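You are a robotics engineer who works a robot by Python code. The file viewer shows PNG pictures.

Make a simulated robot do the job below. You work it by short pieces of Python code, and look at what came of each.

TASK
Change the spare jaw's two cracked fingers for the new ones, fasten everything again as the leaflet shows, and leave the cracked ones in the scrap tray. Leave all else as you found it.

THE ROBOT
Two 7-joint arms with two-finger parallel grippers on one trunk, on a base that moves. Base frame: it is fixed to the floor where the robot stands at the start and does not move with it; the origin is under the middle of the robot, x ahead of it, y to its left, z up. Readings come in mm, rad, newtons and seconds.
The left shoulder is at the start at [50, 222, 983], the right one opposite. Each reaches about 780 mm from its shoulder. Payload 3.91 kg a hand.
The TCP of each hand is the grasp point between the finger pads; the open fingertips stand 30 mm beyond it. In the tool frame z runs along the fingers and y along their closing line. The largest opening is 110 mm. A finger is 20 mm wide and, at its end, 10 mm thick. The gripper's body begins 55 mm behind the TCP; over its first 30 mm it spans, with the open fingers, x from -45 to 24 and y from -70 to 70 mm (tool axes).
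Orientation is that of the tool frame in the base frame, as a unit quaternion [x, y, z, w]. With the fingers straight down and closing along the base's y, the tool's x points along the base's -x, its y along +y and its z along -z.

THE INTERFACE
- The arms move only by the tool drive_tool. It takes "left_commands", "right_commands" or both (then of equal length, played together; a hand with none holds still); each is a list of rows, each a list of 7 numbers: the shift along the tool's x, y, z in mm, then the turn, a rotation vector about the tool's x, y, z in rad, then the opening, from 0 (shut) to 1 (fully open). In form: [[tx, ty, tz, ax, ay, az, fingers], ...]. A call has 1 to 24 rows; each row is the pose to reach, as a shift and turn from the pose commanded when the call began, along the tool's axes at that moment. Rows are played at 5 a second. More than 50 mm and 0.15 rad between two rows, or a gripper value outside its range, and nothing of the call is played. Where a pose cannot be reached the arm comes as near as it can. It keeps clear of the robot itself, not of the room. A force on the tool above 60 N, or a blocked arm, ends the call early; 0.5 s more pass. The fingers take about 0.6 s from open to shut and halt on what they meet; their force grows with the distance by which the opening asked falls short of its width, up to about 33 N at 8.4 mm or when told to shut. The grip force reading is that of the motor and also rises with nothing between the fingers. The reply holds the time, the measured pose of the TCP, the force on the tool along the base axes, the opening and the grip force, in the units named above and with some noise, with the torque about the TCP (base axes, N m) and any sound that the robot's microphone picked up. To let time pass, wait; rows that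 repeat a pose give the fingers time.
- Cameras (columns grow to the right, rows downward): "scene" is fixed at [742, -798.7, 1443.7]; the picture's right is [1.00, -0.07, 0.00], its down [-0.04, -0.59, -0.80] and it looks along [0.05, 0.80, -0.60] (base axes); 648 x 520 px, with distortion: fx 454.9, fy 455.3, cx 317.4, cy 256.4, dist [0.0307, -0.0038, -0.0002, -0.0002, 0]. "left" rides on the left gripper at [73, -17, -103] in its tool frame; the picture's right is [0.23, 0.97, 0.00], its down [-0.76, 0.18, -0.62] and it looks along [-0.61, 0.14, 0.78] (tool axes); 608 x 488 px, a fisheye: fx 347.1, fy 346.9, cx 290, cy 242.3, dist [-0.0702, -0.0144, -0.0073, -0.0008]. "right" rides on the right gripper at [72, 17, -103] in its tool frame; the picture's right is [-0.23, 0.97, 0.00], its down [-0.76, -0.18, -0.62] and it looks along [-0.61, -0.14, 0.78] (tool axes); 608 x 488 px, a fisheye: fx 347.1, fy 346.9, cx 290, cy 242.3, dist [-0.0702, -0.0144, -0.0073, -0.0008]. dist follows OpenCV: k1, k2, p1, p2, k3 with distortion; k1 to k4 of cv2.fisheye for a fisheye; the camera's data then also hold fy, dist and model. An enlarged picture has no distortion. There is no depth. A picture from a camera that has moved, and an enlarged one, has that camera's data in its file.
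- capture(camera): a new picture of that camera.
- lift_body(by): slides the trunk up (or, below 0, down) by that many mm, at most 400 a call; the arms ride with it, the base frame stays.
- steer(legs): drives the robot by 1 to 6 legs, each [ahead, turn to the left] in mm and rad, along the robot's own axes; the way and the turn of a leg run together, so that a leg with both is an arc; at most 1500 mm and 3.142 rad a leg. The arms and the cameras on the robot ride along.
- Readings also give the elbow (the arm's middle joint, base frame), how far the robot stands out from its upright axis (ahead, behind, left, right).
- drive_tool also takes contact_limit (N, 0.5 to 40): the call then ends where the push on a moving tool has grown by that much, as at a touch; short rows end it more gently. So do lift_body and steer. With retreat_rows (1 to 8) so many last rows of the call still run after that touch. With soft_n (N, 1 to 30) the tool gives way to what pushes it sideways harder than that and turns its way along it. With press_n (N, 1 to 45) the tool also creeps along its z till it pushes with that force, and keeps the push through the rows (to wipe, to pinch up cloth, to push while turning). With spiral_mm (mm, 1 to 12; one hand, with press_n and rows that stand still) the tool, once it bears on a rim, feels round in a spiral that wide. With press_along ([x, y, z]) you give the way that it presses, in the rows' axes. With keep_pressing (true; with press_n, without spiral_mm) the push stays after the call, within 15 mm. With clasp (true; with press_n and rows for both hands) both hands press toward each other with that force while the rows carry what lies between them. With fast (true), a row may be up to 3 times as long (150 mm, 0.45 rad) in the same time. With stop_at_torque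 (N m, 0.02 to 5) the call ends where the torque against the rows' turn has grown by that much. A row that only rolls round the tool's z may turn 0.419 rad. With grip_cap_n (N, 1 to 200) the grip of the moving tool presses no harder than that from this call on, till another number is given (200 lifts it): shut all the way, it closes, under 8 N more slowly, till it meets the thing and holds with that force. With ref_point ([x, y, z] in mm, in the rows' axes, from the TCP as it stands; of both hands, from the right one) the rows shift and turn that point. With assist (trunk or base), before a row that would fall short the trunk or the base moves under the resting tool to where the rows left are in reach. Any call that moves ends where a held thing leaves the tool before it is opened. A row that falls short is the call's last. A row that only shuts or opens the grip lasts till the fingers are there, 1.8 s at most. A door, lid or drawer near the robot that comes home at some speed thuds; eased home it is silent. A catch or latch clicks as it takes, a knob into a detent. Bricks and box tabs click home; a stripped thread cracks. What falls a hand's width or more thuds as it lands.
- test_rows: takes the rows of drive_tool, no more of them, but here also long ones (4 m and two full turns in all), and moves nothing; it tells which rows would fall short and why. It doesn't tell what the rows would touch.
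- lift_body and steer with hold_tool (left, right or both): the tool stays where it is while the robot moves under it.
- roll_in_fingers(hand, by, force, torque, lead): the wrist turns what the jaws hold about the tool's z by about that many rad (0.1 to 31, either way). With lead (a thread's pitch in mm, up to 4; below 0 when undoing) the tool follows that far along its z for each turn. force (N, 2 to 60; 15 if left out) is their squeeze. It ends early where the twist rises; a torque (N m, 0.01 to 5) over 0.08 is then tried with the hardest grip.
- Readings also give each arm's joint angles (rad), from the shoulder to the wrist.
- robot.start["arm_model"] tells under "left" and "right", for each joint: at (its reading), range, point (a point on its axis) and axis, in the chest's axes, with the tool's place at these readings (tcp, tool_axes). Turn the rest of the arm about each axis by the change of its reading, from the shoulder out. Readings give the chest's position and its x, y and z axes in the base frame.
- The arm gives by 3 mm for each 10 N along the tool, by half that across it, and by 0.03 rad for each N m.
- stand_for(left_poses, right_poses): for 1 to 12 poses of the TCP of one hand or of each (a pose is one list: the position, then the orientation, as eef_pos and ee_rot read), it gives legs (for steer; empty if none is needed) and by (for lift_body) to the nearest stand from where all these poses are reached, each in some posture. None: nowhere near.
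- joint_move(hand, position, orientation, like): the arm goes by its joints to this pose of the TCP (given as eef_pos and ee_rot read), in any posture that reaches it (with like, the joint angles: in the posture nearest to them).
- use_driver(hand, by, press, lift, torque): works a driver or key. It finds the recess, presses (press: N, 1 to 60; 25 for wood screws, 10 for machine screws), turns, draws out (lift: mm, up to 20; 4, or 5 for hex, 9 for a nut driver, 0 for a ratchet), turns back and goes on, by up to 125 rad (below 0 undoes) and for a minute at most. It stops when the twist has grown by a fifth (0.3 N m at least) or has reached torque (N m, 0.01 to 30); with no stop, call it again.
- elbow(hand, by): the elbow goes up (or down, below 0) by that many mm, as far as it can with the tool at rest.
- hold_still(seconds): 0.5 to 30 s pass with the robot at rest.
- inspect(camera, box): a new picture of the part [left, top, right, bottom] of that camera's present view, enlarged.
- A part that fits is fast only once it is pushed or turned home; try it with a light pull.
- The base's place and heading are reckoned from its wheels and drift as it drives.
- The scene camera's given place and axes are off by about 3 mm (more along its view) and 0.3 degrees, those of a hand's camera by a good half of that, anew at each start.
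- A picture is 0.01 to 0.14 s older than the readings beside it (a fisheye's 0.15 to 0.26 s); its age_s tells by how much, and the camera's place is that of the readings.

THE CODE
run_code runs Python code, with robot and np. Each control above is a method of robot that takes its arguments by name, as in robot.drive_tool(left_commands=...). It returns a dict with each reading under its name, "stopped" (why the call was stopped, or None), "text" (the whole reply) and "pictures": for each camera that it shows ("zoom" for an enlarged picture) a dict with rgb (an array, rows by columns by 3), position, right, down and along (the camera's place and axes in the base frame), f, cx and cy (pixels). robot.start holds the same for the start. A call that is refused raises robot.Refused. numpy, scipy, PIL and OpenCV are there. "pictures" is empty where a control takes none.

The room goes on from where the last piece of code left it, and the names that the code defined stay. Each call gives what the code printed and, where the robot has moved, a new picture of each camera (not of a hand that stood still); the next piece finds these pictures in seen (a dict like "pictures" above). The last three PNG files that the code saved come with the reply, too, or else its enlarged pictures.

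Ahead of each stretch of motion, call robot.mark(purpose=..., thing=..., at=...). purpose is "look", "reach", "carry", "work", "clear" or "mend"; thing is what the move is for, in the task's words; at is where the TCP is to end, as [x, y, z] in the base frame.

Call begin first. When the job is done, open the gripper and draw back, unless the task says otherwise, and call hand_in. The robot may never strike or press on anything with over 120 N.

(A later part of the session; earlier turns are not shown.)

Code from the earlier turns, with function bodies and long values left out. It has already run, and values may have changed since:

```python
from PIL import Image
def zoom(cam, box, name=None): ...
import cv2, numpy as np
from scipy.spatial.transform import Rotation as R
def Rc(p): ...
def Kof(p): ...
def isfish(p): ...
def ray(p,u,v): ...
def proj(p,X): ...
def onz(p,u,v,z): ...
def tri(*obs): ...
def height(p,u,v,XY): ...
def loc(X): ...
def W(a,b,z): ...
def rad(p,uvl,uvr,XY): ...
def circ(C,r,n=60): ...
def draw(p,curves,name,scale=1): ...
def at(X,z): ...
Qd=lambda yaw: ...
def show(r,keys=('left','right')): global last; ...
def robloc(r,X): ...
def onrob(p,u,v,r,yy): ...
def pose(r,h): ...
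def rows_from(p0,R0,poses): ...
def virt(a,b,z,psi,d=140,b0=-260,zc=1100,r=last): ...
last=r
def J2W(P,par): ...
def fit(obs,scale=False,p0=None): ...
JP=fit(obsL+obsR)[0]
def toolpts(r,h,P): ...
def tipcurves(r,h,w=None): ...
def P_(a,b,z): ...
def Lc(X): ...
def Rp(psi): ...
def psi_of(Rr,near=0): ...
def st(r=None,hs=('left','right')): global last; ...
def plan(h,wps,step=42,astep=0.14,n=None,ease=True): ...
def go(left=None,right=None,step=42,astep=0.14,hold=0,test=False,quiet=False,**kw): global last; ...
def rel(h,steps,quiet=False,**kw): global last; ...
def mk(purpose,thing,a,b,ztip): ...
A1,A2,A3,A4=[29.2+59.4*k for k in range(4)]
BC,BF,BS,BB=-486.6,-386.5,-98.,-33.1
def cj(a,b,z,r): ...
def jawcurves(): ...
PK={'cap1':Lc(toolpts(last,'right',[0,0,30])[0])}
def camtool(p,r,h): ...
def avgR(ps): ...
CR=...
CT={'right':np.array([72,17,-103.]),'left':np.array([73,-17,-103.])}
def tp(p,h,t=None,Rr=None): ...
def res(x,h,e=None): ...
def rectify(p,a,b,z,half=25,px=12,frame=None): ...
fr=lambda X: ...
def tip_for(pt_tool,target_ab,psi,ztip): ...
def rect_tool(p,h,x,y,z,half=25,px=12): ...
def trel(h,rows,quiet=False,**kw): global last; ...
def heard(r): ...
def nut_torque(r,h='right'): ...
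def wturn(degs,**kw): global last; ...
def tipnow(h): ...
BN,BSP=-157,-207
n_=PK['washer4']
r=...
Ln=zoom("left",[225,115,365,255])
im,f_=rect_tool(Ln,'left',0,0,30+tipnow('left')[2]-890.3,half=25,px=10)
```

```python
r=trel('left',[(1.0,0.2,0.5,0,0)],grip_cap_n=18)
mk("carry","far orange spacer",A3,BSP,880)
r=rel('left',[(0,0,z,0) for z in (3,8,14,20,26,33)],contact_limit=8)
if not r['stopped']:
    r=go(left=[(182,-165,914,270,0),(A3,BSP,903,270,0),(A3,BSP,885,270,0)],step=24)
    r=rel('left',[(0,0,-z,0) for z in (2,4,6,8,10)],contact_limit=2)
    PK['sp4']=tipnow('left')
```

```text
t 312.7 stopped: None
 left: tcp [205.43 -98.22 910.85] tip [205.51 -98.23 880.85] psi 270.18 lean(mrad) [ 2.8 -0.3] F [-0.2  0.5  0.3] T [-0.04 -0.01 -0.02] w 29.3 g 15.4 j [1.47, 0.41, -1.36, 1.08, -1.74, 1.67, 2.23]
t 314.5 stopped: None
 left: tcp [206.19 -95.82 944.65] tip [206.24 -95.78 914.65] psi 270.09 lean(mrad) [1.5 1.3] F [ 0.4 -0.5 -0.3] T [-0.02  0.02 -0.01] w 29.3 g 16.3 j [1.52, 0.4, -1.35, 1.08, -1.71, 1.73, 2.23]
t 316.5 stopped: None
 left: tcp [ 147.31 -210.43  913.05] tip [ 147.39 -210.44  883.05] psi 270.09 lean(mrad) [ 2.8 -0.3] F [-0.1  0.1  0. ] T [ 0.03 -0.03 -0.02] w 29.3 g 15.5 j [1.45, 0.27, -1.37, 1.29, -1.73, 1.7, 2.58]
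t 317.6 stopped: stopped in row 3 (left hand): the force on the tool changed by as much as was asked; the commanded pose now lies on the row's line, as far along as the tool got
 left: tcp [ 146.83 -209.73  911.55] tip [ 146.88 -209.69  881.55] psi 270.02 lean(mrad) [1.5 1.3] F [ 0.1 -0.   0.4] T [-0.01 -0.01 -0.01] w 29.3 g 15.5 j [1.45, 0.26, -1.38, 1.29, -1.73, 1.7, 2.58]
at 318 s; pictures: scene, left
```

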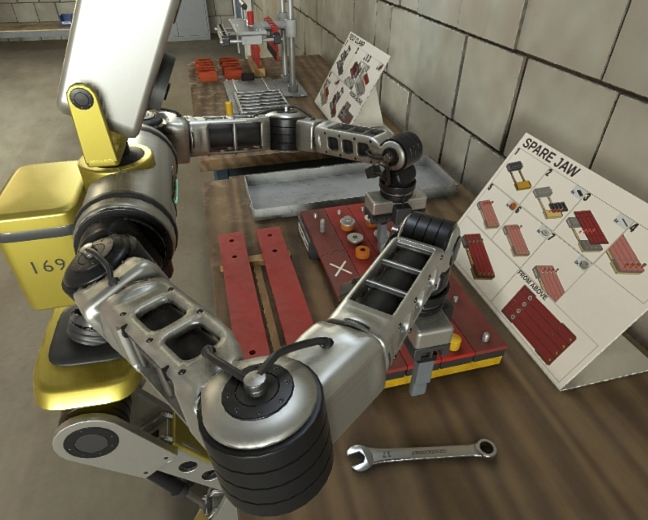

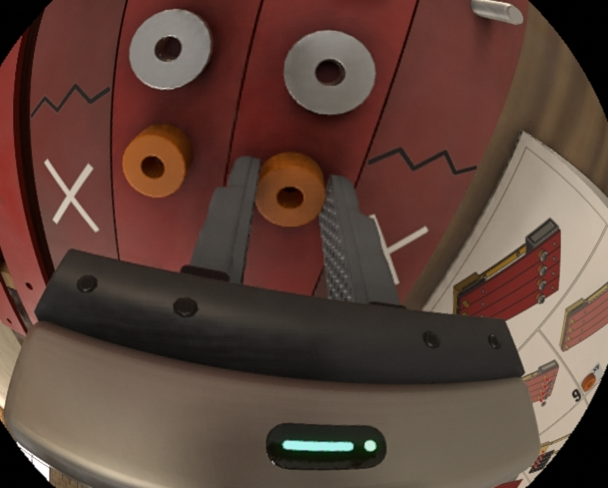

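```python
mk("clear","far orange spacer",A3,BSP,905)
r=rel('left',[(0,0,0,40)],quiet=True)
n_=PK['sp4']; th=np.radians(8)
BM=-252.5
wl=[(n_[0],n_[1],903,270,44),(185,-240,912,270,70),(206,BM,895,270,76)]
wr=[(120,-520,925,0,70,(th/2,0,0)),(207.3,-480,912,0,70,(th,0,0)),(207.3,-480,900,0,70,(th,0,0))]
go(left=wl,right=wr,test=True)
mk("reach","far cracked finger",207.3,-480,900)
r=go(left=wl,right=wr,step=28,hold=2)
Re=zoom("right",[130,100,440,290],'a.png'); re_=last
sc=zoom("scene",[440,290,540,390],'b.png')
```

```text
6 rows; every row is in reach
t 320.8 stopped: None
 left: tcp [ 206.73 -253.3   924.45] tip [ 206.73 -253.39  894.45] psi 269.77 lean(mrad) [-0.3 -2.8] F [ 0.1 -0.2  0.8] T [-0.01  0.01  0.  ] w 74.9 g 0.0 j [1.53, -0.05, -1.38, 0.7, -1.74, 1.66, 2.32]
 right: tcp [ 207.95 -485.84  928.95] tip [ 207.92 -481.63  899.25] psi 0.15 lean(mrad) [ -1.  140.3] F [-0.1 -0.4  0. ] T [-0.01 -0.01  0.01] w 70.0 g 0.2 j [1.71, 0.56, -1.79, 1.06, -1.27, 1.45, -2.69]
at 321 s; pictures: scene, right, left, a.png, b.png
```

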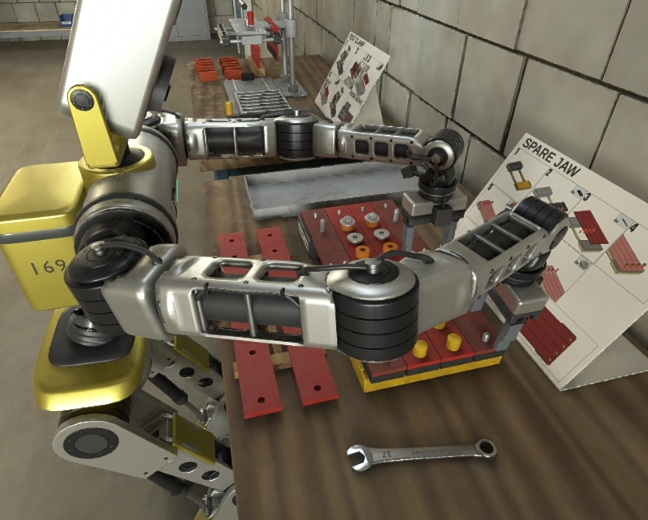

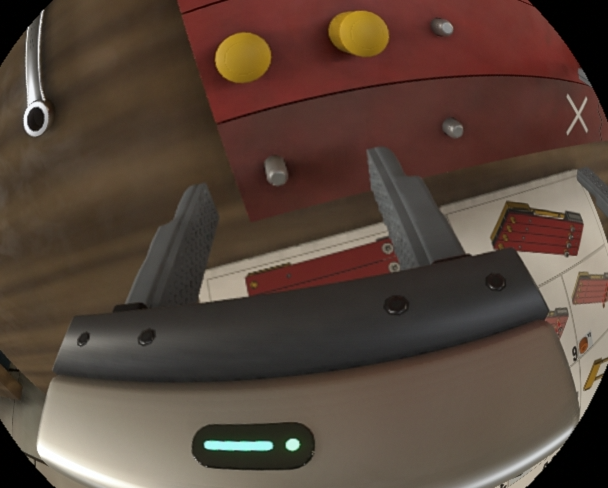

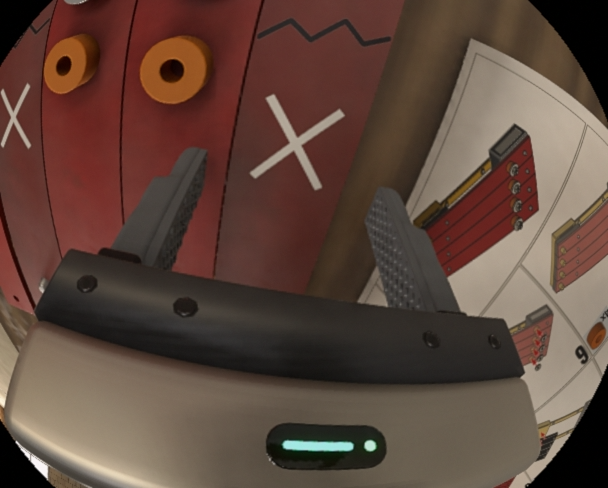

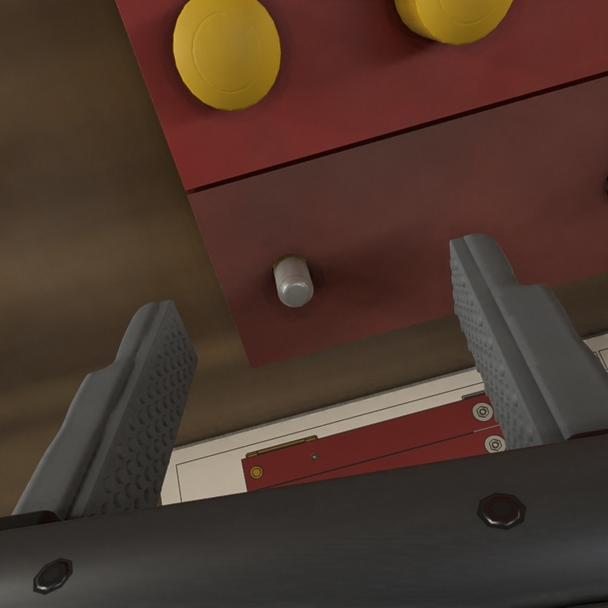

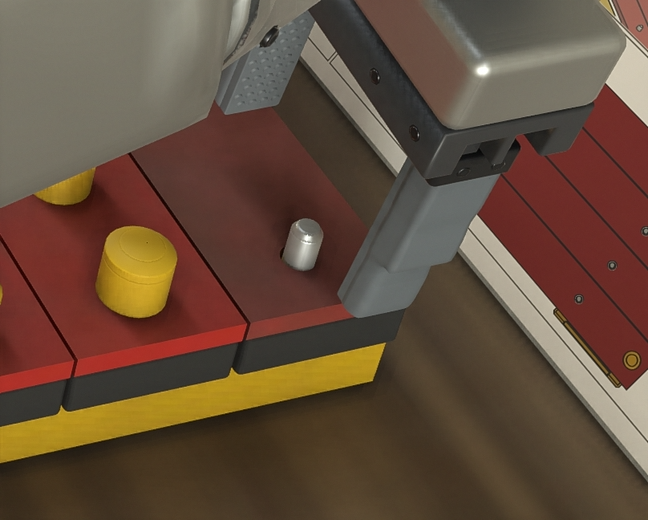

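```python
def wp(p,h,r=None):
    t,Rr=pose(last if r is None else r,h); q=dict(p); M=(Rr*CR[h]).as_matrix(); q['position']=t+Rr.apply(CT[h]); q['right'],q['down'],q['along']=M.T; return q
q=wp(Re,'right')
for z in (873,875,877):
    a_,b_=[Lc(onz(q,*uv,z+JP[2])) for uv in ((189,193),(253,368))]; print(z,a_,b_,np.linalg.norm(a_-b_))
mk("reach","far cracked finger's end face",207.3,-472,874)
r=go(right=[(207,-477,874.4,0,70,(th,0,0))],step=12)
r=rel('right',[(0,b,0,70) for b in (1.5,3,4.5,6,7.5,9)],contact_limit=3)
sc=zoom("scene",[465,315,525,375],'b.png')
Re=zoom("right",[160,130,300,270],'a.png')
```

```text
873 [ 179.2   -506.463  873.   ] [ 238.556 -506.438  873.   ] 59.35652288999153
875 [ 178.662 -506.179  875.   ] [ 237.281 -506.155  875.   ] 58.61852512735207
877 [ 178.125 -505.895  877.   ] [ 236.006 -505.872  877.   ] 57.880527364712805
t 322.0 stopped: None
 right: tcp [ 205.68 -480.11  905.95] tip [ 205.65 -475.96  876.24] psi 0.15 lean(mrad) [ -1.1 138.4] F [-0.3  1.3 -0.1] T [ 0.01 -0.    0.01] w 70.0 g 0.1 j [1.67, 0.56, -1.79, 1.08, -1.29, 1.4, -2.67]
t 323.6 stopped: stopped in row 6 (right hand): the force on the tool changed by as much as was asked; the commanded pose now lies on the row's line, as far along as the tool got
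 right: tcp [ 206.28 -477.48  905.85] tip [ 206.18 -473.38  876.13] psi 0.27 lean(mrad) [ -3.5 136.6] F [-1.  -0.9 -0.2] T [-0.06  0.02 -0.01] w 70.2 g 0.5 j [1.67, 0.55, -1.79, 1.08, -1.29, 1.4, -2.66]
at 324 s; pictures: scene, right, b.png, a.png
```

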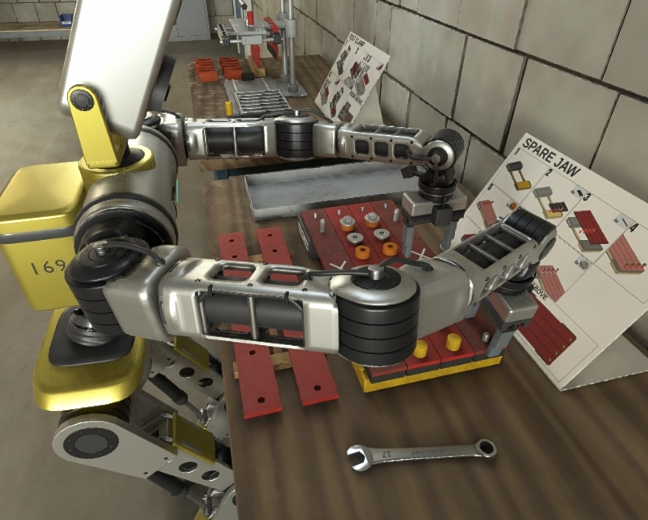

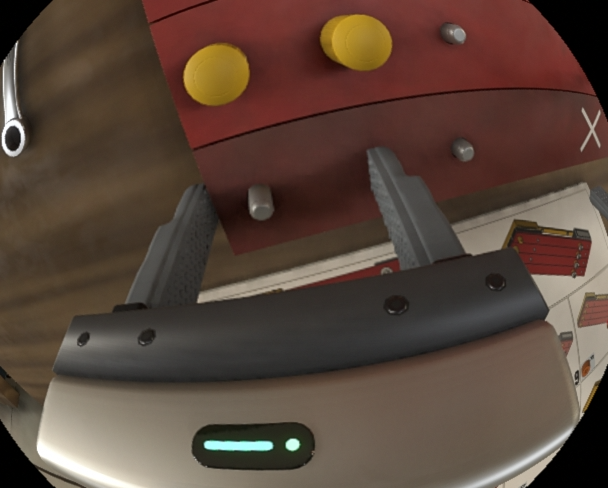

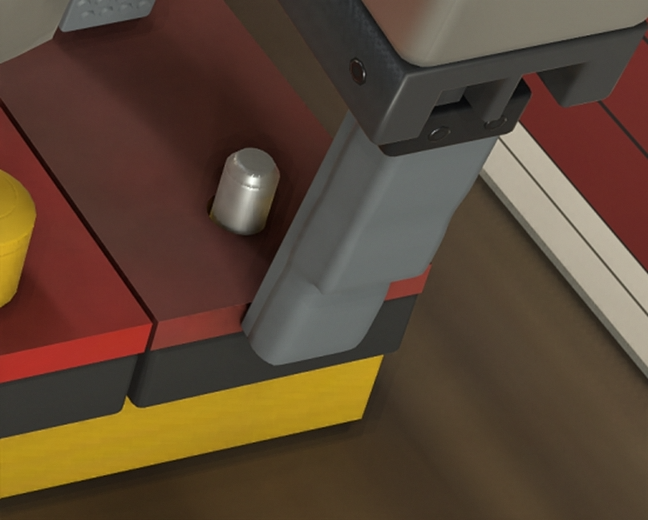

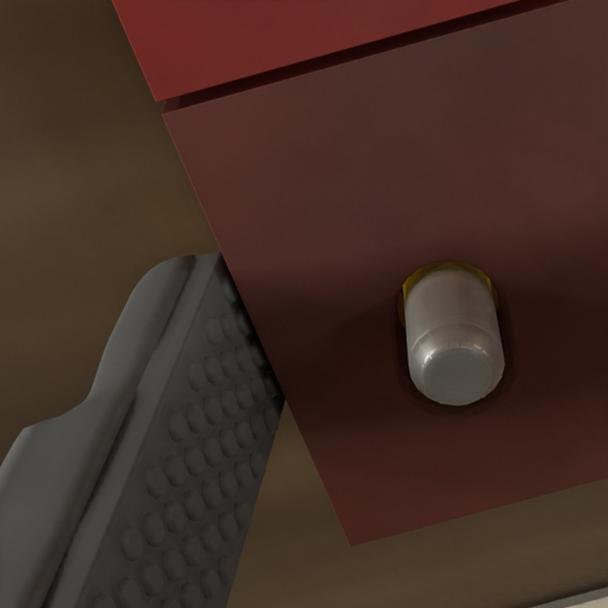

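```python
def tooldir(h,vj): return [float(x) for x in pose(last,h)[1].inv().apply(R.from_euler('z',JP[3]).apply(vj))]
mk("work","far cracked finger, raising its front end",207.3,-472,894)
r=rel('right',[(0,0,z,70) for z in (0,0,0,0,1.5,3,4.5,6,6,6)],press_n=8,press_along=tooldir('right',[0,1,0]),keep_pressing=True)
print([l for l in r['text'].split('\n') if 'mean' in l or 'heard' in l or 'press' in l])
sc=zoom("scene",[465,310,525,370],'b.png')
```

```text
t 325.7 stopped: None
 right: tcp [ 206.   -474.68  906.95] tip [ 205.88 -470.82  877.2 ] psi 0.16 lean(mrad) [ -4.1 128.7] F [  2.1 -10.6  -2.3] T [-0.21 -0.12  0.1 ] w 71.4 g 4.6 j [1.68, 0.55, -1.79, 1.08, -1.3, 1.41, -2.65]
['left_mean force: [-0.48, -0.34, -0.31]', 'right_mean force: [2.05, -7.54, -3.86]', 'right_still pressing with: 8']
at 326 s; pictures: scene, b.png
```

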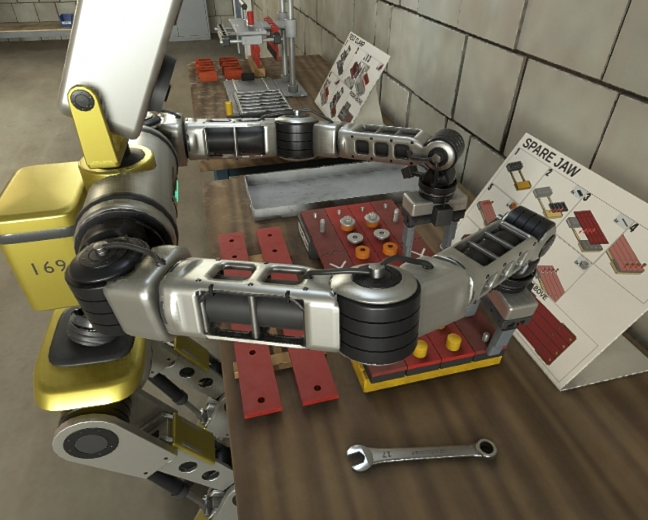

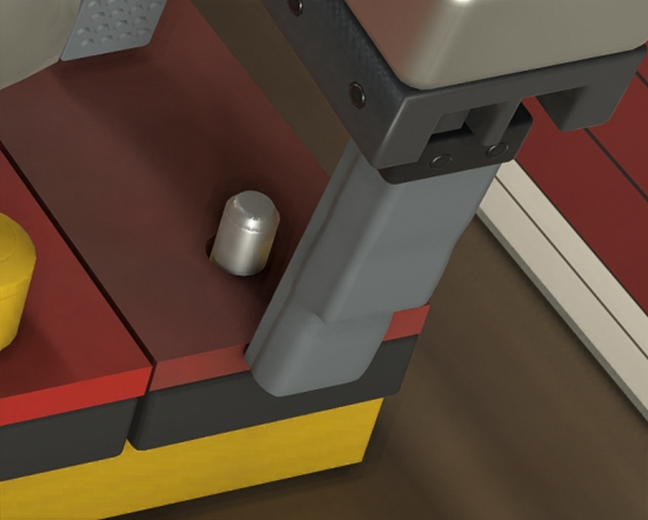

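```python
def means(r): print([l for l in r['text'].split('\n') if 'mean' in l or 'heard' in l or 'press' in l])
r=rel('right',[(0,0,z,70) for z in (0,0,0,1.5,3,4.5,6,7.5,7.5,7.5,7.5)],press_n=18,press_along=tooldir('right',[0,1,0]),keep_pressing=True)
means(r)
sc=zoom("scene",[465,310,525,370],'b.png')
```

```text
t 328.3 stopped: None
 right: tcp [ 208.78 -456.88  917.25] tip [ 208.78 -453.21  887.48] psi -0.55 lean(mrad) [  0.1 122.4] F [ -1.2 -12.3  -0.6] T [-0.44  0.   -0.03] w 72.1 g 6.6 j [1.69, 0.51, -1.78, 1.08, -1.3, 1.43, -2.6]
['left_mean force: [-0.03, -0.09, -0.28]', 'right_mean force: [1.72, -8.33, 0.42]', 'right_still pressing with: 18']
at 328 s; pictures: scene, right, b.png
```

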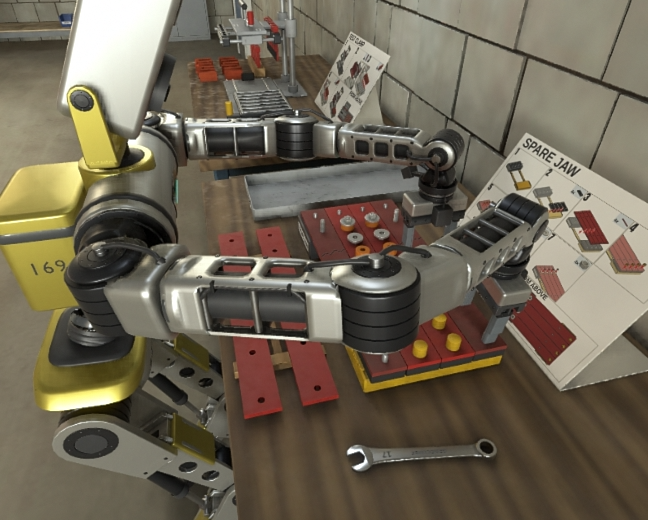

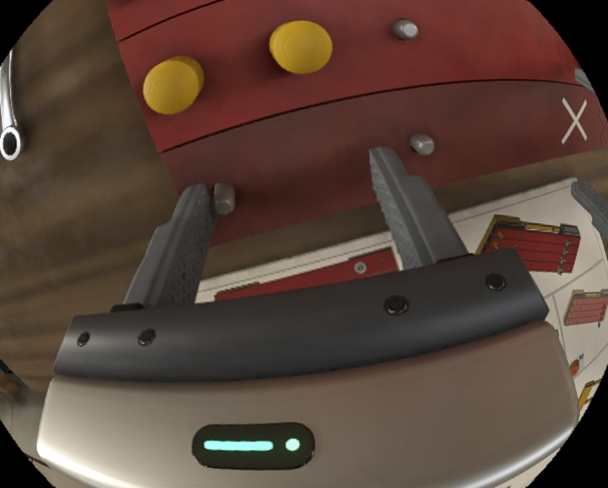

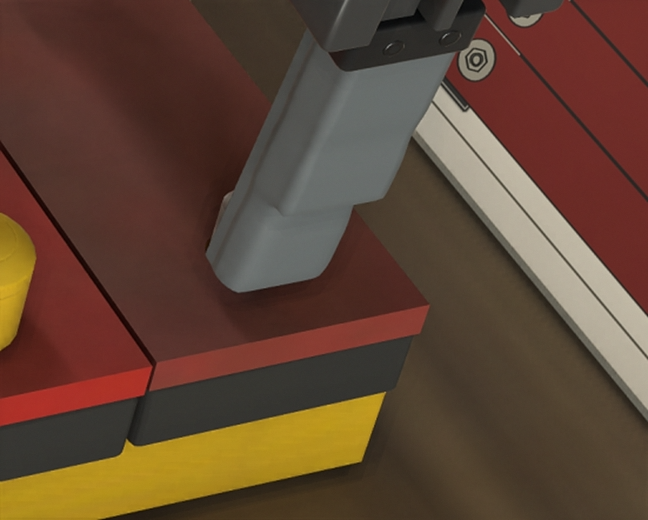

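```python
th=np.radians(30)
mk("mend","far cracked finger's end",207,-482,884)
w=[(207,-474,889,0,70,(0.2,0,0)),(207,-486,893,0,70,(0.42,0,0)),(207,-484,884,0,70,(th,0,0))]
go(right=w,test=True)
r=go(right=w,step=14,astep=0.1,hold=2)
sc=zoom("scene",[465,315,525,375],'b.png')
Re=zoom("right",[150,120,310,280],'a.png')
```

```text
4 rows; every row is in reach
t 330.2 stopped: None
 right: tcp [ 205.54 -490.47  911.25] tip [ 205.41 -475.12  885.48] psi 0.53 lean(mrad) [ -4.5 511.7] F [-0.5 -0.7  0.2] T [-0.01  0.05 -0.04] w 70.0 g 0.4 j [1.54, 0.68, -1.59, 0.99, -1.04, 1.38, -2.92]
at 330 s; pictures: scene, right, b.png, a.png
```

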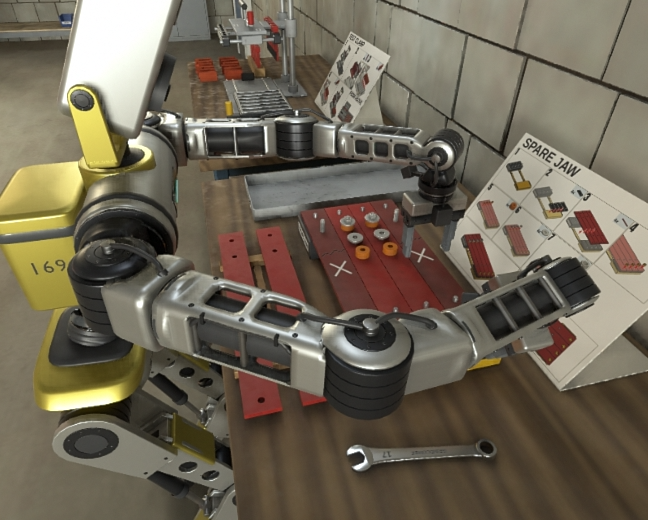

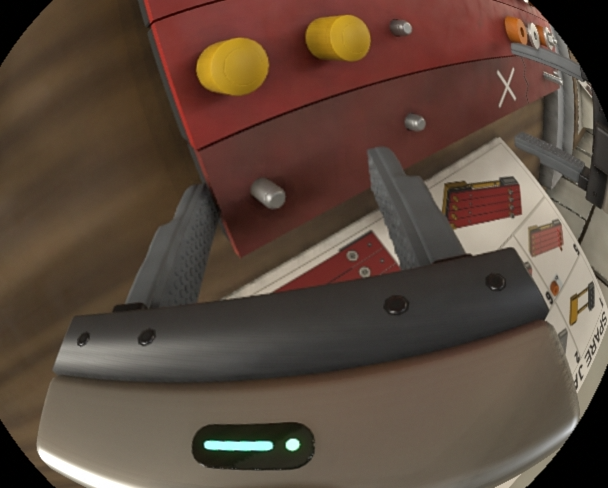

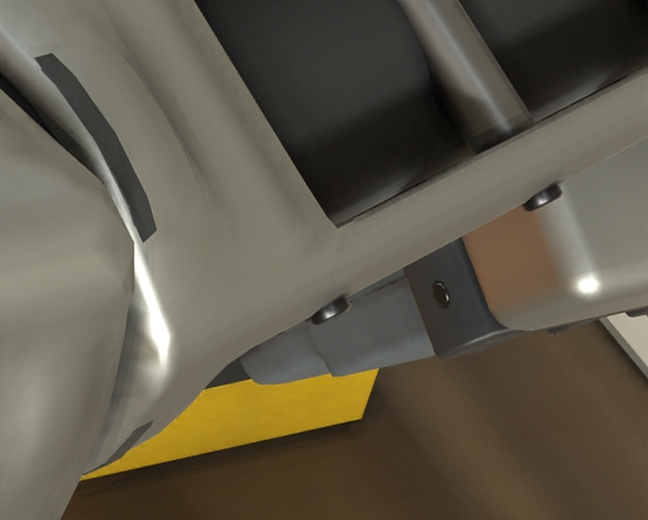

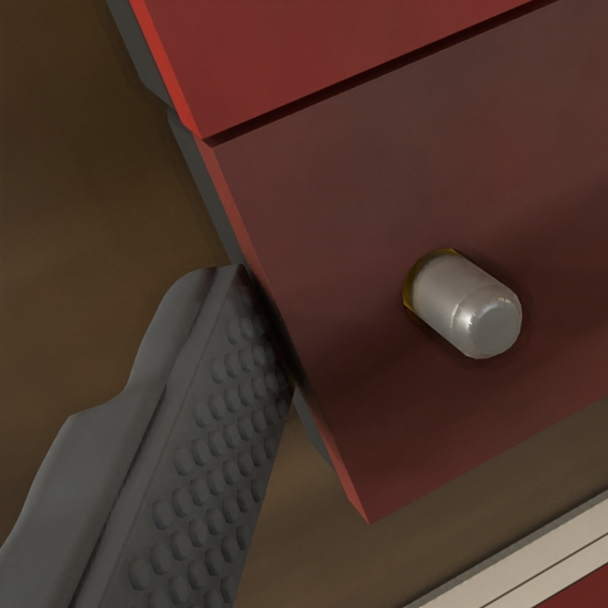

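```python
q=wp(Re,'right')
print('tipA',[Lc(p) for p in toolpts(last,'right',[[10,-35,30],[-10,-35,30]])])
for z in (873,875,877,879):
    a_,b_,c_,d_=[Lc(onz(q,*uv,z+JP[2])) for uv in ((213,148),(370,524),(205,140),(435,289))]; print(z,a_,b_,np.linalg.norm(a_-b_),c_,d_)
b_=onz(q,370,524,877+JP[2]); print('lower',Lc(height(q,355,518,b_)))
Rb=zoom("right",[90,0,470,260],'a.png')
```

```text
tipA [array([ 195.688, -505.277,  867.562]), array([ 215.687, -505.093,  867.568])]
873 [ 178.82  -505.086  873.   ] [ 237.889 -504.944  873.   ] 59.06942260882872 [ 177.626 -505.585  873.   ] [ 207.887 -484.478  873.   ]
875 [ 178.158 -505.444  875.   ] [ 236.358 -505.305  875.   ] 58.19998516067824 [ 176.982 -505.936  875.   ] [ 206.798 -485.14   875.   ]
877 [ 177.496 -505.802  877.   ] [ 234.826 -505.665  877.   ] 57.330547712527824 [ 176.338 -506.287  877.   ] [ 205.708 -485.801  877.   ]
879 [ 176.834 -506.161  879.   ] [ 233.295 -506.025  879.   ] 56.4611102643773 [ 175.693 -506.638  879.   ] [ 204.618 -486.463  879.   ]
lower [ 235.07  -506.75   873.739]
at 330 s; pictures: a.png
```

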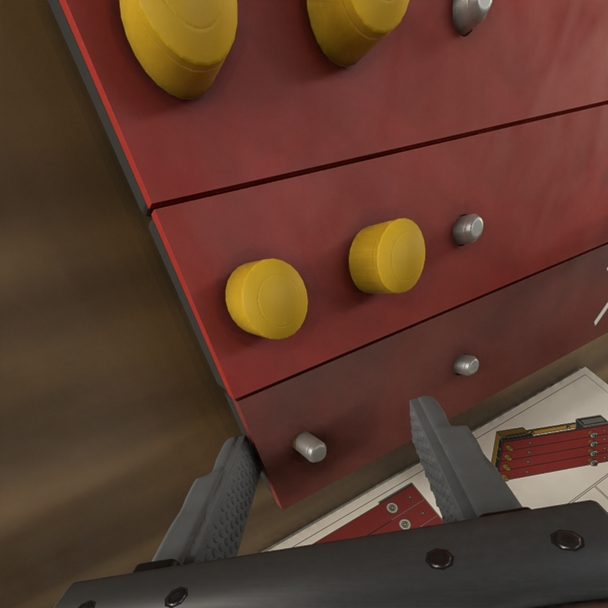

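```python
mk("work","far cracked finger, raising its front end",207,-474,900)
r=rel('right',[(0,0.3,-2.4,70)]*7,press_n=14,press_along=tooldir('right',[0,1,0]),keep_pressing=True); means(r)
Re=zoom("right",[150,120,310,280],'a.png')
```

```text
t 331.8 stopped: None
 right: tcp [ 206.62 -489.05  908.05] tip [ 206.6  -474.35  881.9 ] psi 0.13 lean(mrad) [ -1.  489.8] F [  0.3 -13.8   3.4] T [-0.67  0.01  0.05] w 71.7 g 5.9 j [1.54, 0.68, -1.6, 1.0, -1.07, 1.37, -2.89]
['left_mean force: [0.0, 0.07, 0.11]', 'right_mean force: [2.6, -11.95, 3.29]', 'right_still pressing with: 14']
at 332 s; pictures: scene, a.png
```

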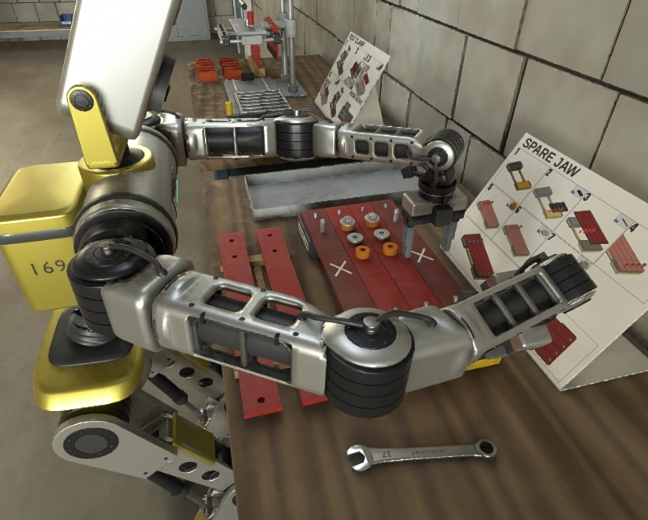

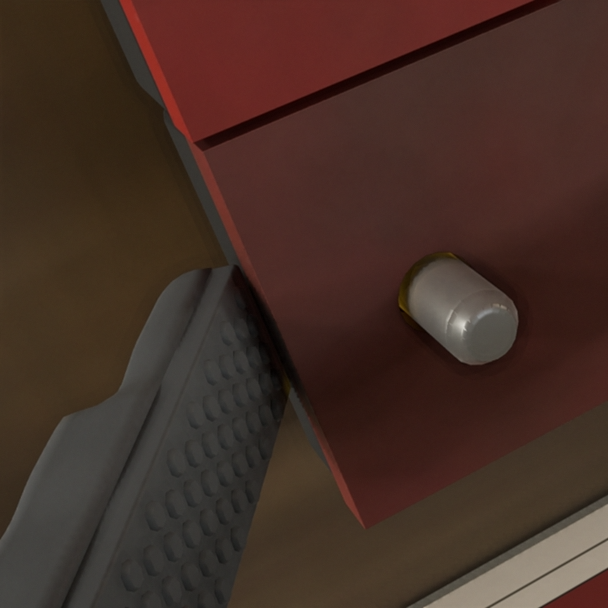

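```python
q=wp(Re,'right'); w_=last['right_width']/2
print('tipA',[Lc(p) for p in toolpts(last,'right',[[10,-w_,30],[-10,-w_,30]])])
for z in (873,875,877):
    a_,b_=[Lc(onz(q,*uv,z+JP[2])) for uv in ((204,151),(365,527))]; print(z,a_,b_,np.linalg.norm(a_-b_))
Rb=zoom("right",[180,140,250,260],'a.png')
Lb=zoom("left",[0,200,200,400],'b.png')
sc=zoom("scene",[465,335,525,385],'c.png')
```

```text
tipA [array([ 196.668, -505.63 ,  864.335]), array([ 216.668, -505.585,  864.338])]
873 [ 178.789 -505.938  873.   ] [ 236.773 -505.958  873.   ] 57.984434726193115
875 [ 178.128 -506.224  875.   ] [ 235.245 -506.243  875.   ] 57.11660022180149
877 [ 177.468 -506.509  877.   ] [ 233.717 -506.529  877.   ] 56.248765717409846
at 332 s; pictures: a.png, b.png, c.png
```

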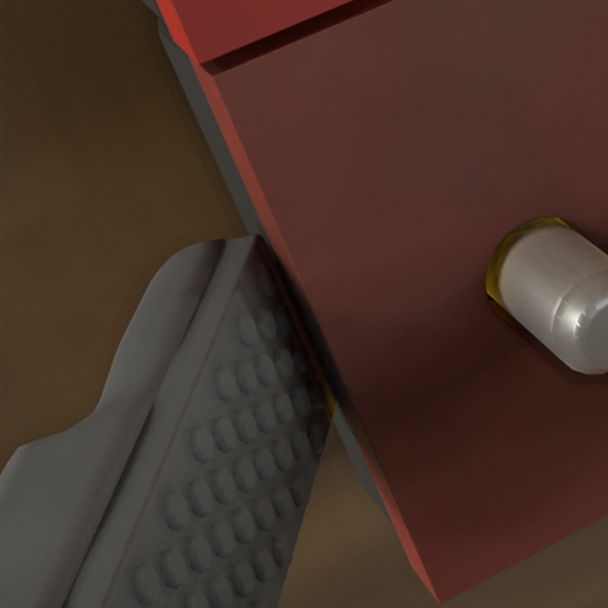

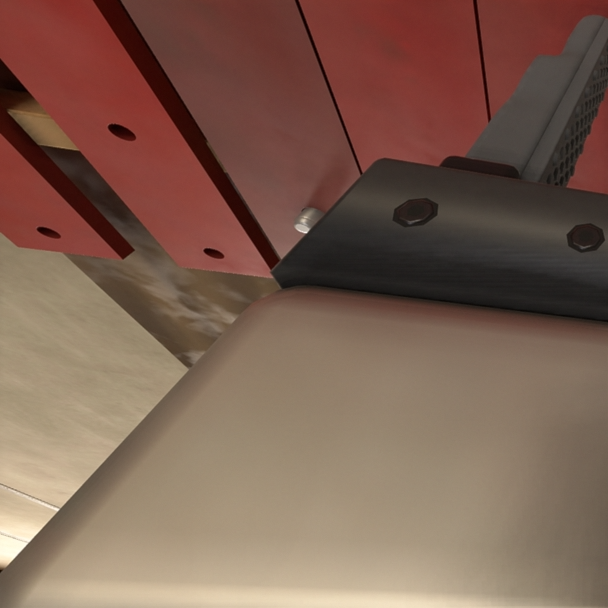

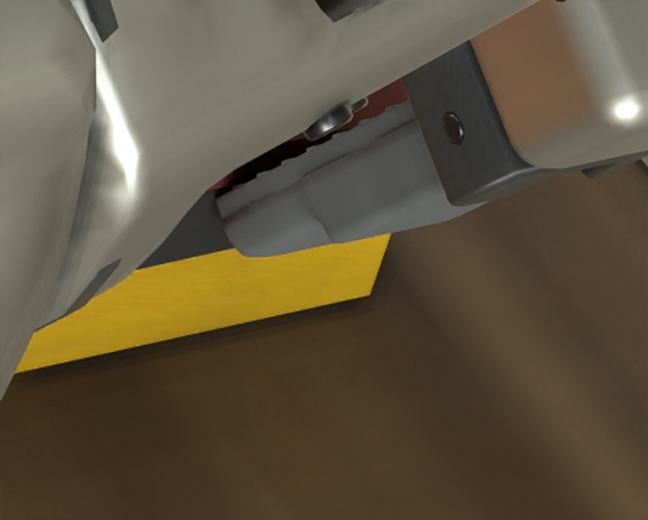

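```python
r=rel('right',[(0,0,z,70) for z in (1.5,3,4.5,6,7.5,9,10,10,10)],press_n=14,press_along=tooldir('right',[0,1,0]),keep_pressing=True); means(r)
Rb=zoom("right",[150,120,310,280],'a.png')
sc=zoom("scene",[465,335,525,385],'c.png')
```

```text
t 333.8 stopped: None
 right: tcp [ 207.1  -489.24  912.15] tip [ 206.88 -474.53  886.  ] psi 0.33 lean(mrad) [ -7.3 490.2] F [  0.5 -14.1  -9.8] T [-0.4  -0.06  0.08] w 72.7 g 8.7 j [1.54, 0.68, -1.6, 1.0, -1.07, 1.38, -2.88]
['left_mean force: [0.59, 0.04, 0.02]', 'right_mean force: [2.2, -13.68, -9.87]', 'right_still pressing with: 14']
at 334 s; pictures: scene, a.png, c.png
```

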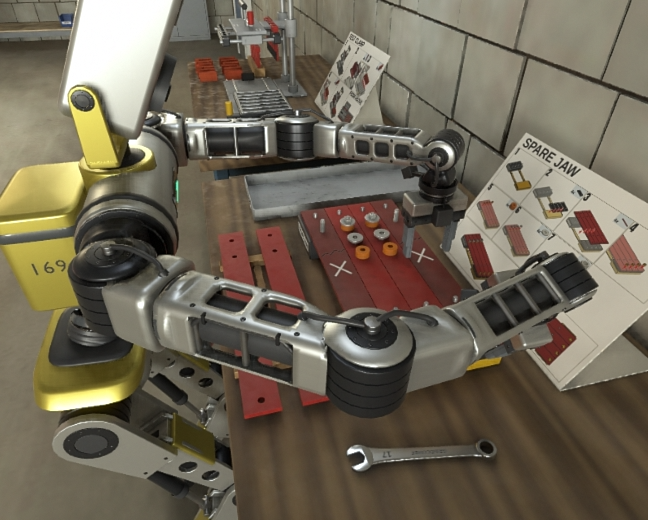

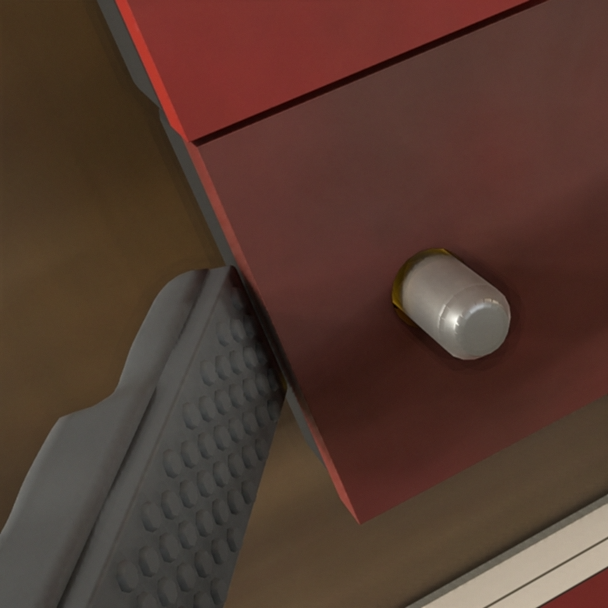

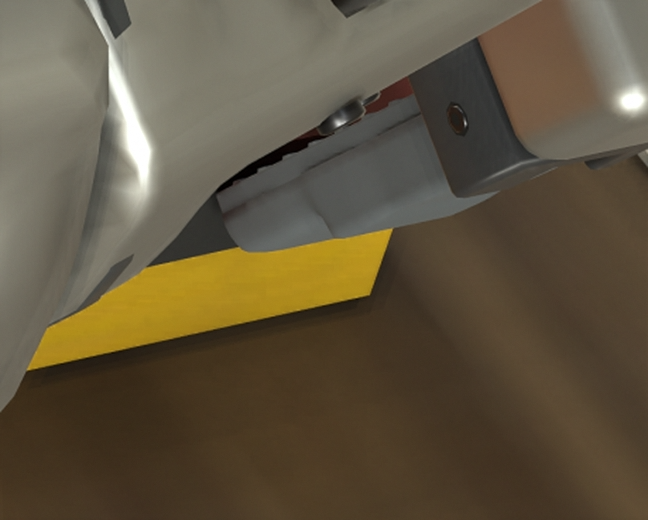

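```python
r=rel('right',[(0,0,z,70) for z in (0,0,1.5,3,4.5,6,7,7,7)],press_n=19,press_along=tooldir('right',[0,1,0]),keep_pressing=True); means(r)
Rb=zoom("right",[150,120,310,280],'a.png')
sc=zoom("scene",[465,335,525,385],'c.png')
```

```text
t 335.8 stopped: None
 right: tcp [ 206.18 -489.27  917.85] tip [ 205.98 -474.67  891.64] psi 0.10 lean(mrad) [ -6.6 486.5] F [ -0.1 -19.  -10.3] T [-0.65  0.    0.07] w 73.5 g 10.6 j [1.56, 0.68, -1.6, 1.01, -1.07, 1.39, -2.87]
['left_mean force: [-0.04, -0.1, -0.18]', 'right_mean force: [3.2, -18.09, -11.1]', 'right_still pressing with: 19']
at 336 s; pictures: scene, right, a.png, c.png
```

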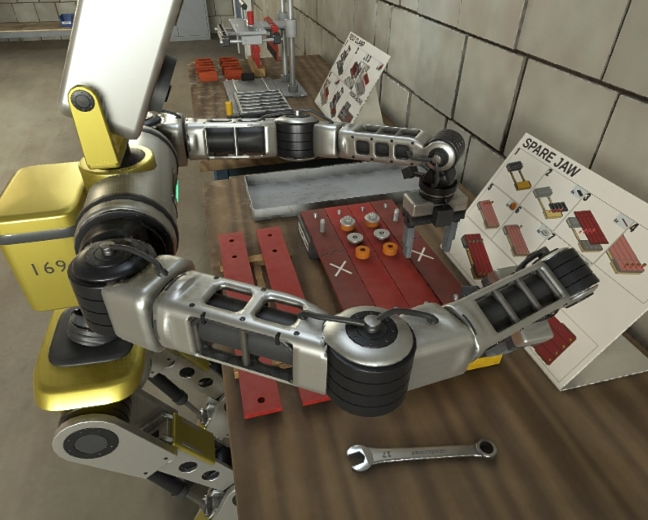

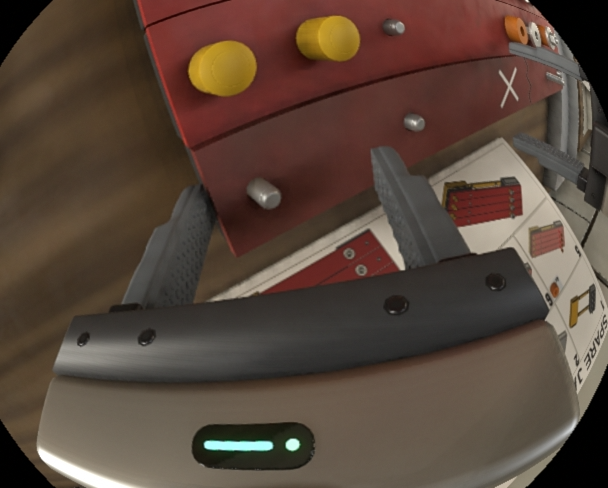

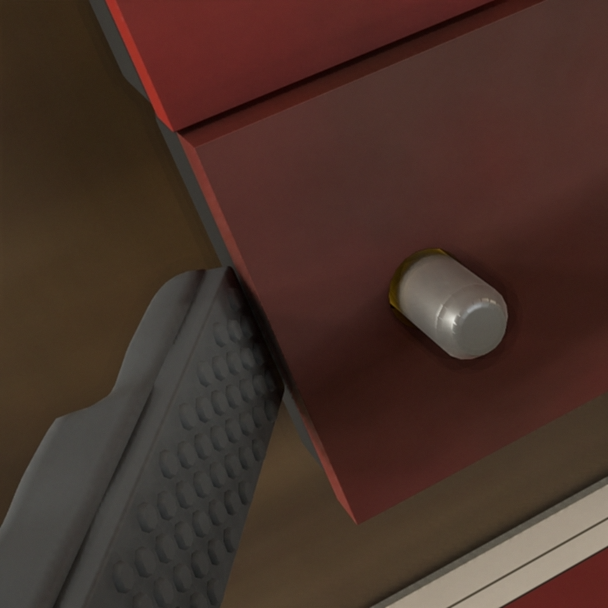

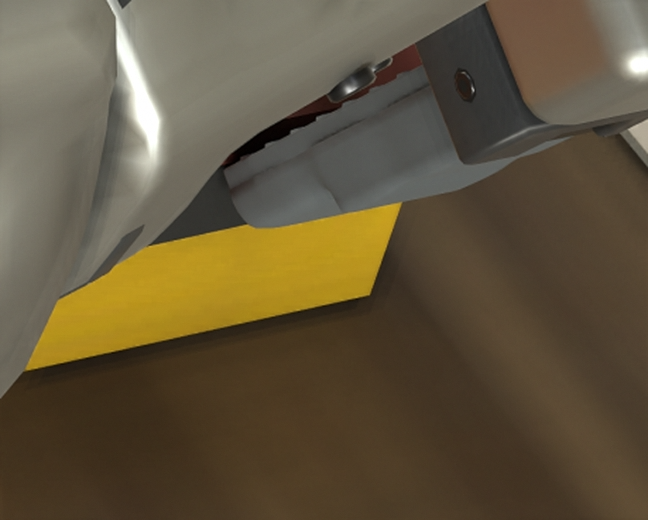

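```python
mk("mend","far cracked finger's end face",207,-475,886)
r=rel('right',[(0,0,-z,70) for z in (2,4,6,8,10,12,13.5,14,14)],press_n=19,press_along=tooldir('right',[0,1,0]),keep_pressing=True); means(r)
r=rel('right',[(0,-3,0,70),(0,-6,0,70),(0,-8.5,0,70),(0,-8.5,2,70),(0,-8.5,3,70),(0,-8.5,3,70),(0,-8.5,3,70)]); means(r)
Rb=zoom("right",[150,120,310,280],'a.png')
sc=zoom("scene",[465,335,525,385],'c.png')
```

```text
t 337.8 stopped: None
 right: tcp [ 207.59 -487.7   911.25] tip [ 207.5  -473.11  885.04] psi 0.16 lean(mrad) [ -3.3 486.6] F [ -2.1 -18.8   0.9] T [-0.83  0.1   0.03] w 72.8 g 7.8 j [1.54, 0.67, -1.6, 1.0, -1.08, 1.38, -2.88]
['right_still pressing with: 19']
t 339.3 stopped: None
 right: tcp [ 206.8  -490.81  910.75] tip [ 206.66 -475.83  884.76] psi 0.30 lean(mrad) [ -4.5 499.3] F [-0.4 -7.3 -5.8] T [-0.2  -0.    0.03] w 71.5 g 5.0 j [1.54, 0.68, -1.58, 1.0, -1.07, 1.38, -2.9]
['left_mean force: [-0.13, -0.11, -0.23]', 'right_mean force: [1.14, -7.24, -4.09]']
at 339 s; pictures: scene, right, a.png, c.png
```

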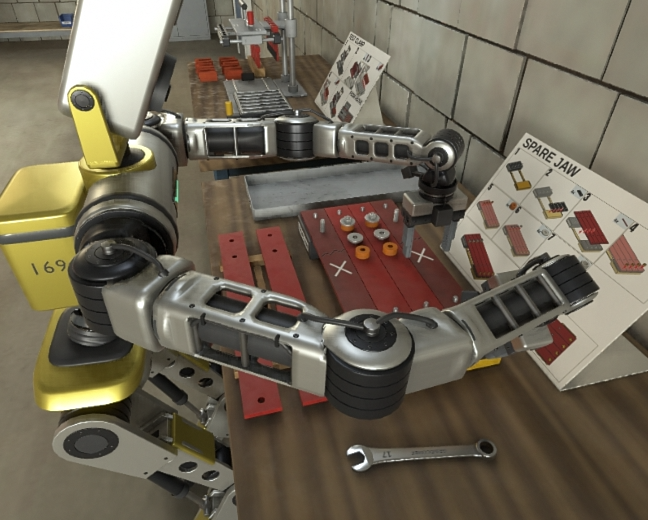

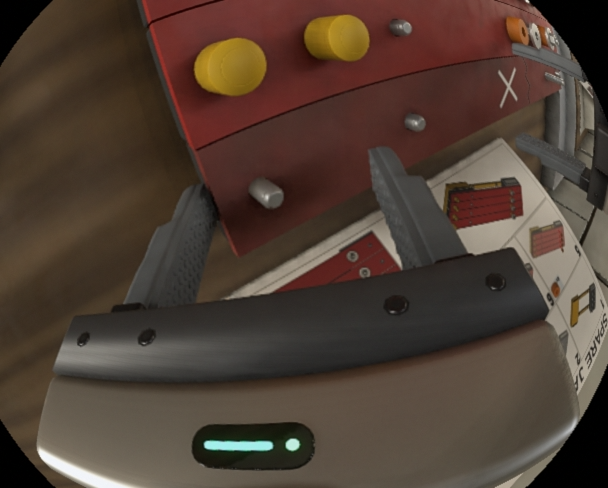

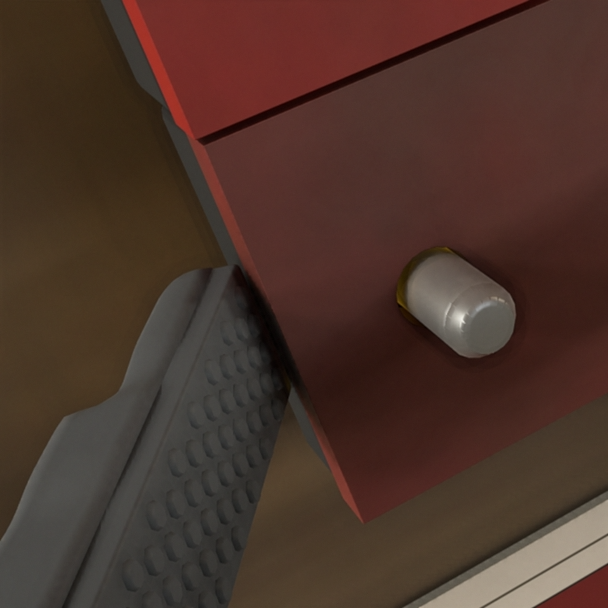

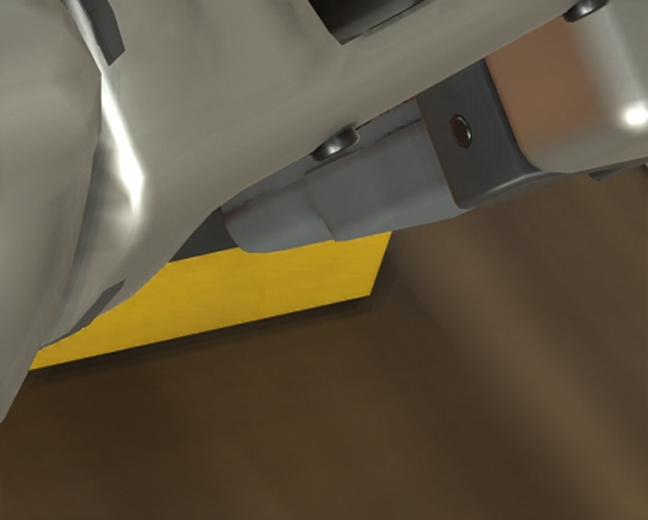

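```python
r=rel('right',[(0,-3.5,0,70),(0,-6.5,0,70),(0,-6.5,0,70),(0,-6.5,0,70),(0,-6.5,0,70)]); means(r)
Rb=zoom("right",[150,120,310,280],'a.png')
sc=zoom("scene",[465,335,525,385],'c.png')
```

```text
t 340.4 stopped: None
 right: tcp [ 206.62 -491.18  914.15] tip [ 206.57 -475.85  888.37] psi 0.38 lean(mrad) [ -1.9 511.2] F [ 0.1 -0.3  0.5] T [0.01 0.03 0.02] w 70.2 g 0.1 j [1.53, 0.69, -1.58, 0.99, -1.06, 1.39, -2.91]
['left_mean force: [-0.09, 0.03, -0.08]', 'right_mean force: [0.01, -0.76, -0.23]']
at 340 s; pictures: scene, right, a.png, c.png
```

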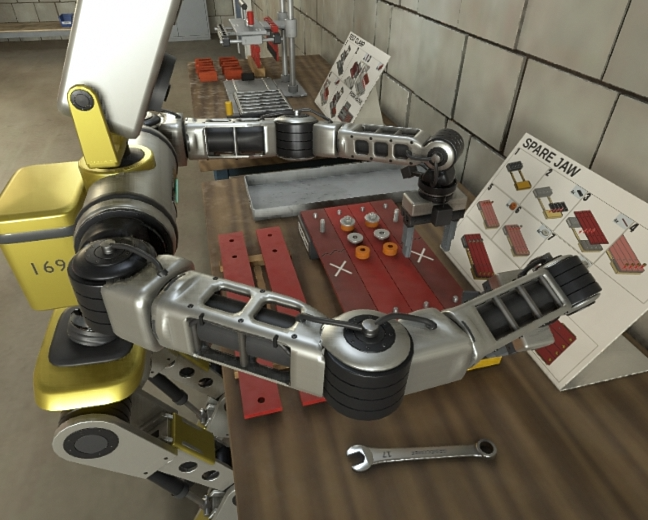

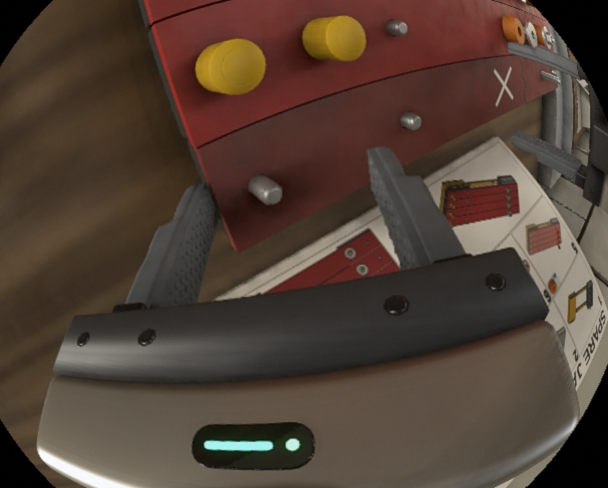

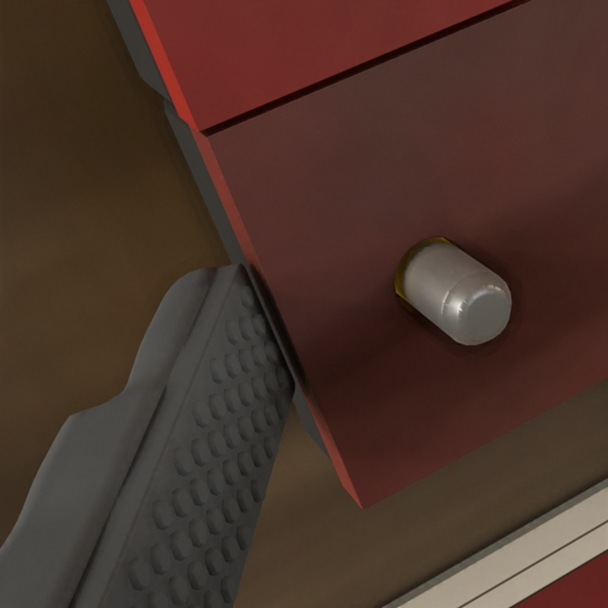

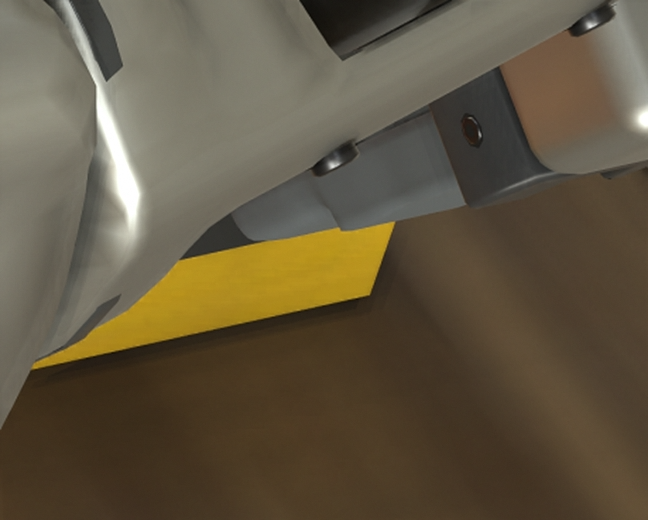

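```python
def endface(pic,uv1,uv2,wid=57.7):
    q=wp(pic,'right'); w_=last['right_width']/2; tA=Lc(toolpts(last,'right',[0,-w_,30])[0])
    f=lambda z:[Lc(onz(q,*uv,z+JP[2])) for uv in (uv1,uv2)]
    zs_=np.linspace(860,910,501); z=zs_[np.argmin([abs(np.linalg.norm(np.subtract(*f(z)))-wid) for z in zs_])]
    c_=np.mean(f(z),0); print('plate end top centre',c_,'tip minus that',tA-c_); return c_,tA
endface(Rb,(207,136),(362,508))
mk("work","far cracked finger, raising its front end",207,-474,908)
pa=tooldir('right',[0,1,0])
r=rel('right',[(0,0,z,70) for z in [0]*8+[1.5,3,5,7,9,11,11,11]],press_n=26,press_along=pa,keep_pressing=True); means(r)
Rb=zoom("right",[150,120,310,280],'a.png')
sc=zoom("scene",[465,335,525,385],'c.png')
```

```text
plate end top centre [ 207.449 -505.778  875.2  ] tip minus that [-0.656 -0.237 -4.776]
t 343.8 stopped: None
 right: tcp [ 205.47 -487.1   917.65] tip [ 205.38 -472.99  891.17] psi -0.29 lean(mrad) [ -2.8 470.2] F [ -0.  -25.8 -10.5] T [-0.94 -0.11  0.13] w 74.2 g 14.1 j [1.56, 0.67, -1.59, 1.02, -1.1, 1.39, -2.84]
['left_mean force: [-0.07, 0.04, 0.23]', 'right_mean force: [4.96, -25.09, -9.97]', 'right_still pressing with: 26']
at 344 s; pictures: scene, right, a.png, c.png
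```

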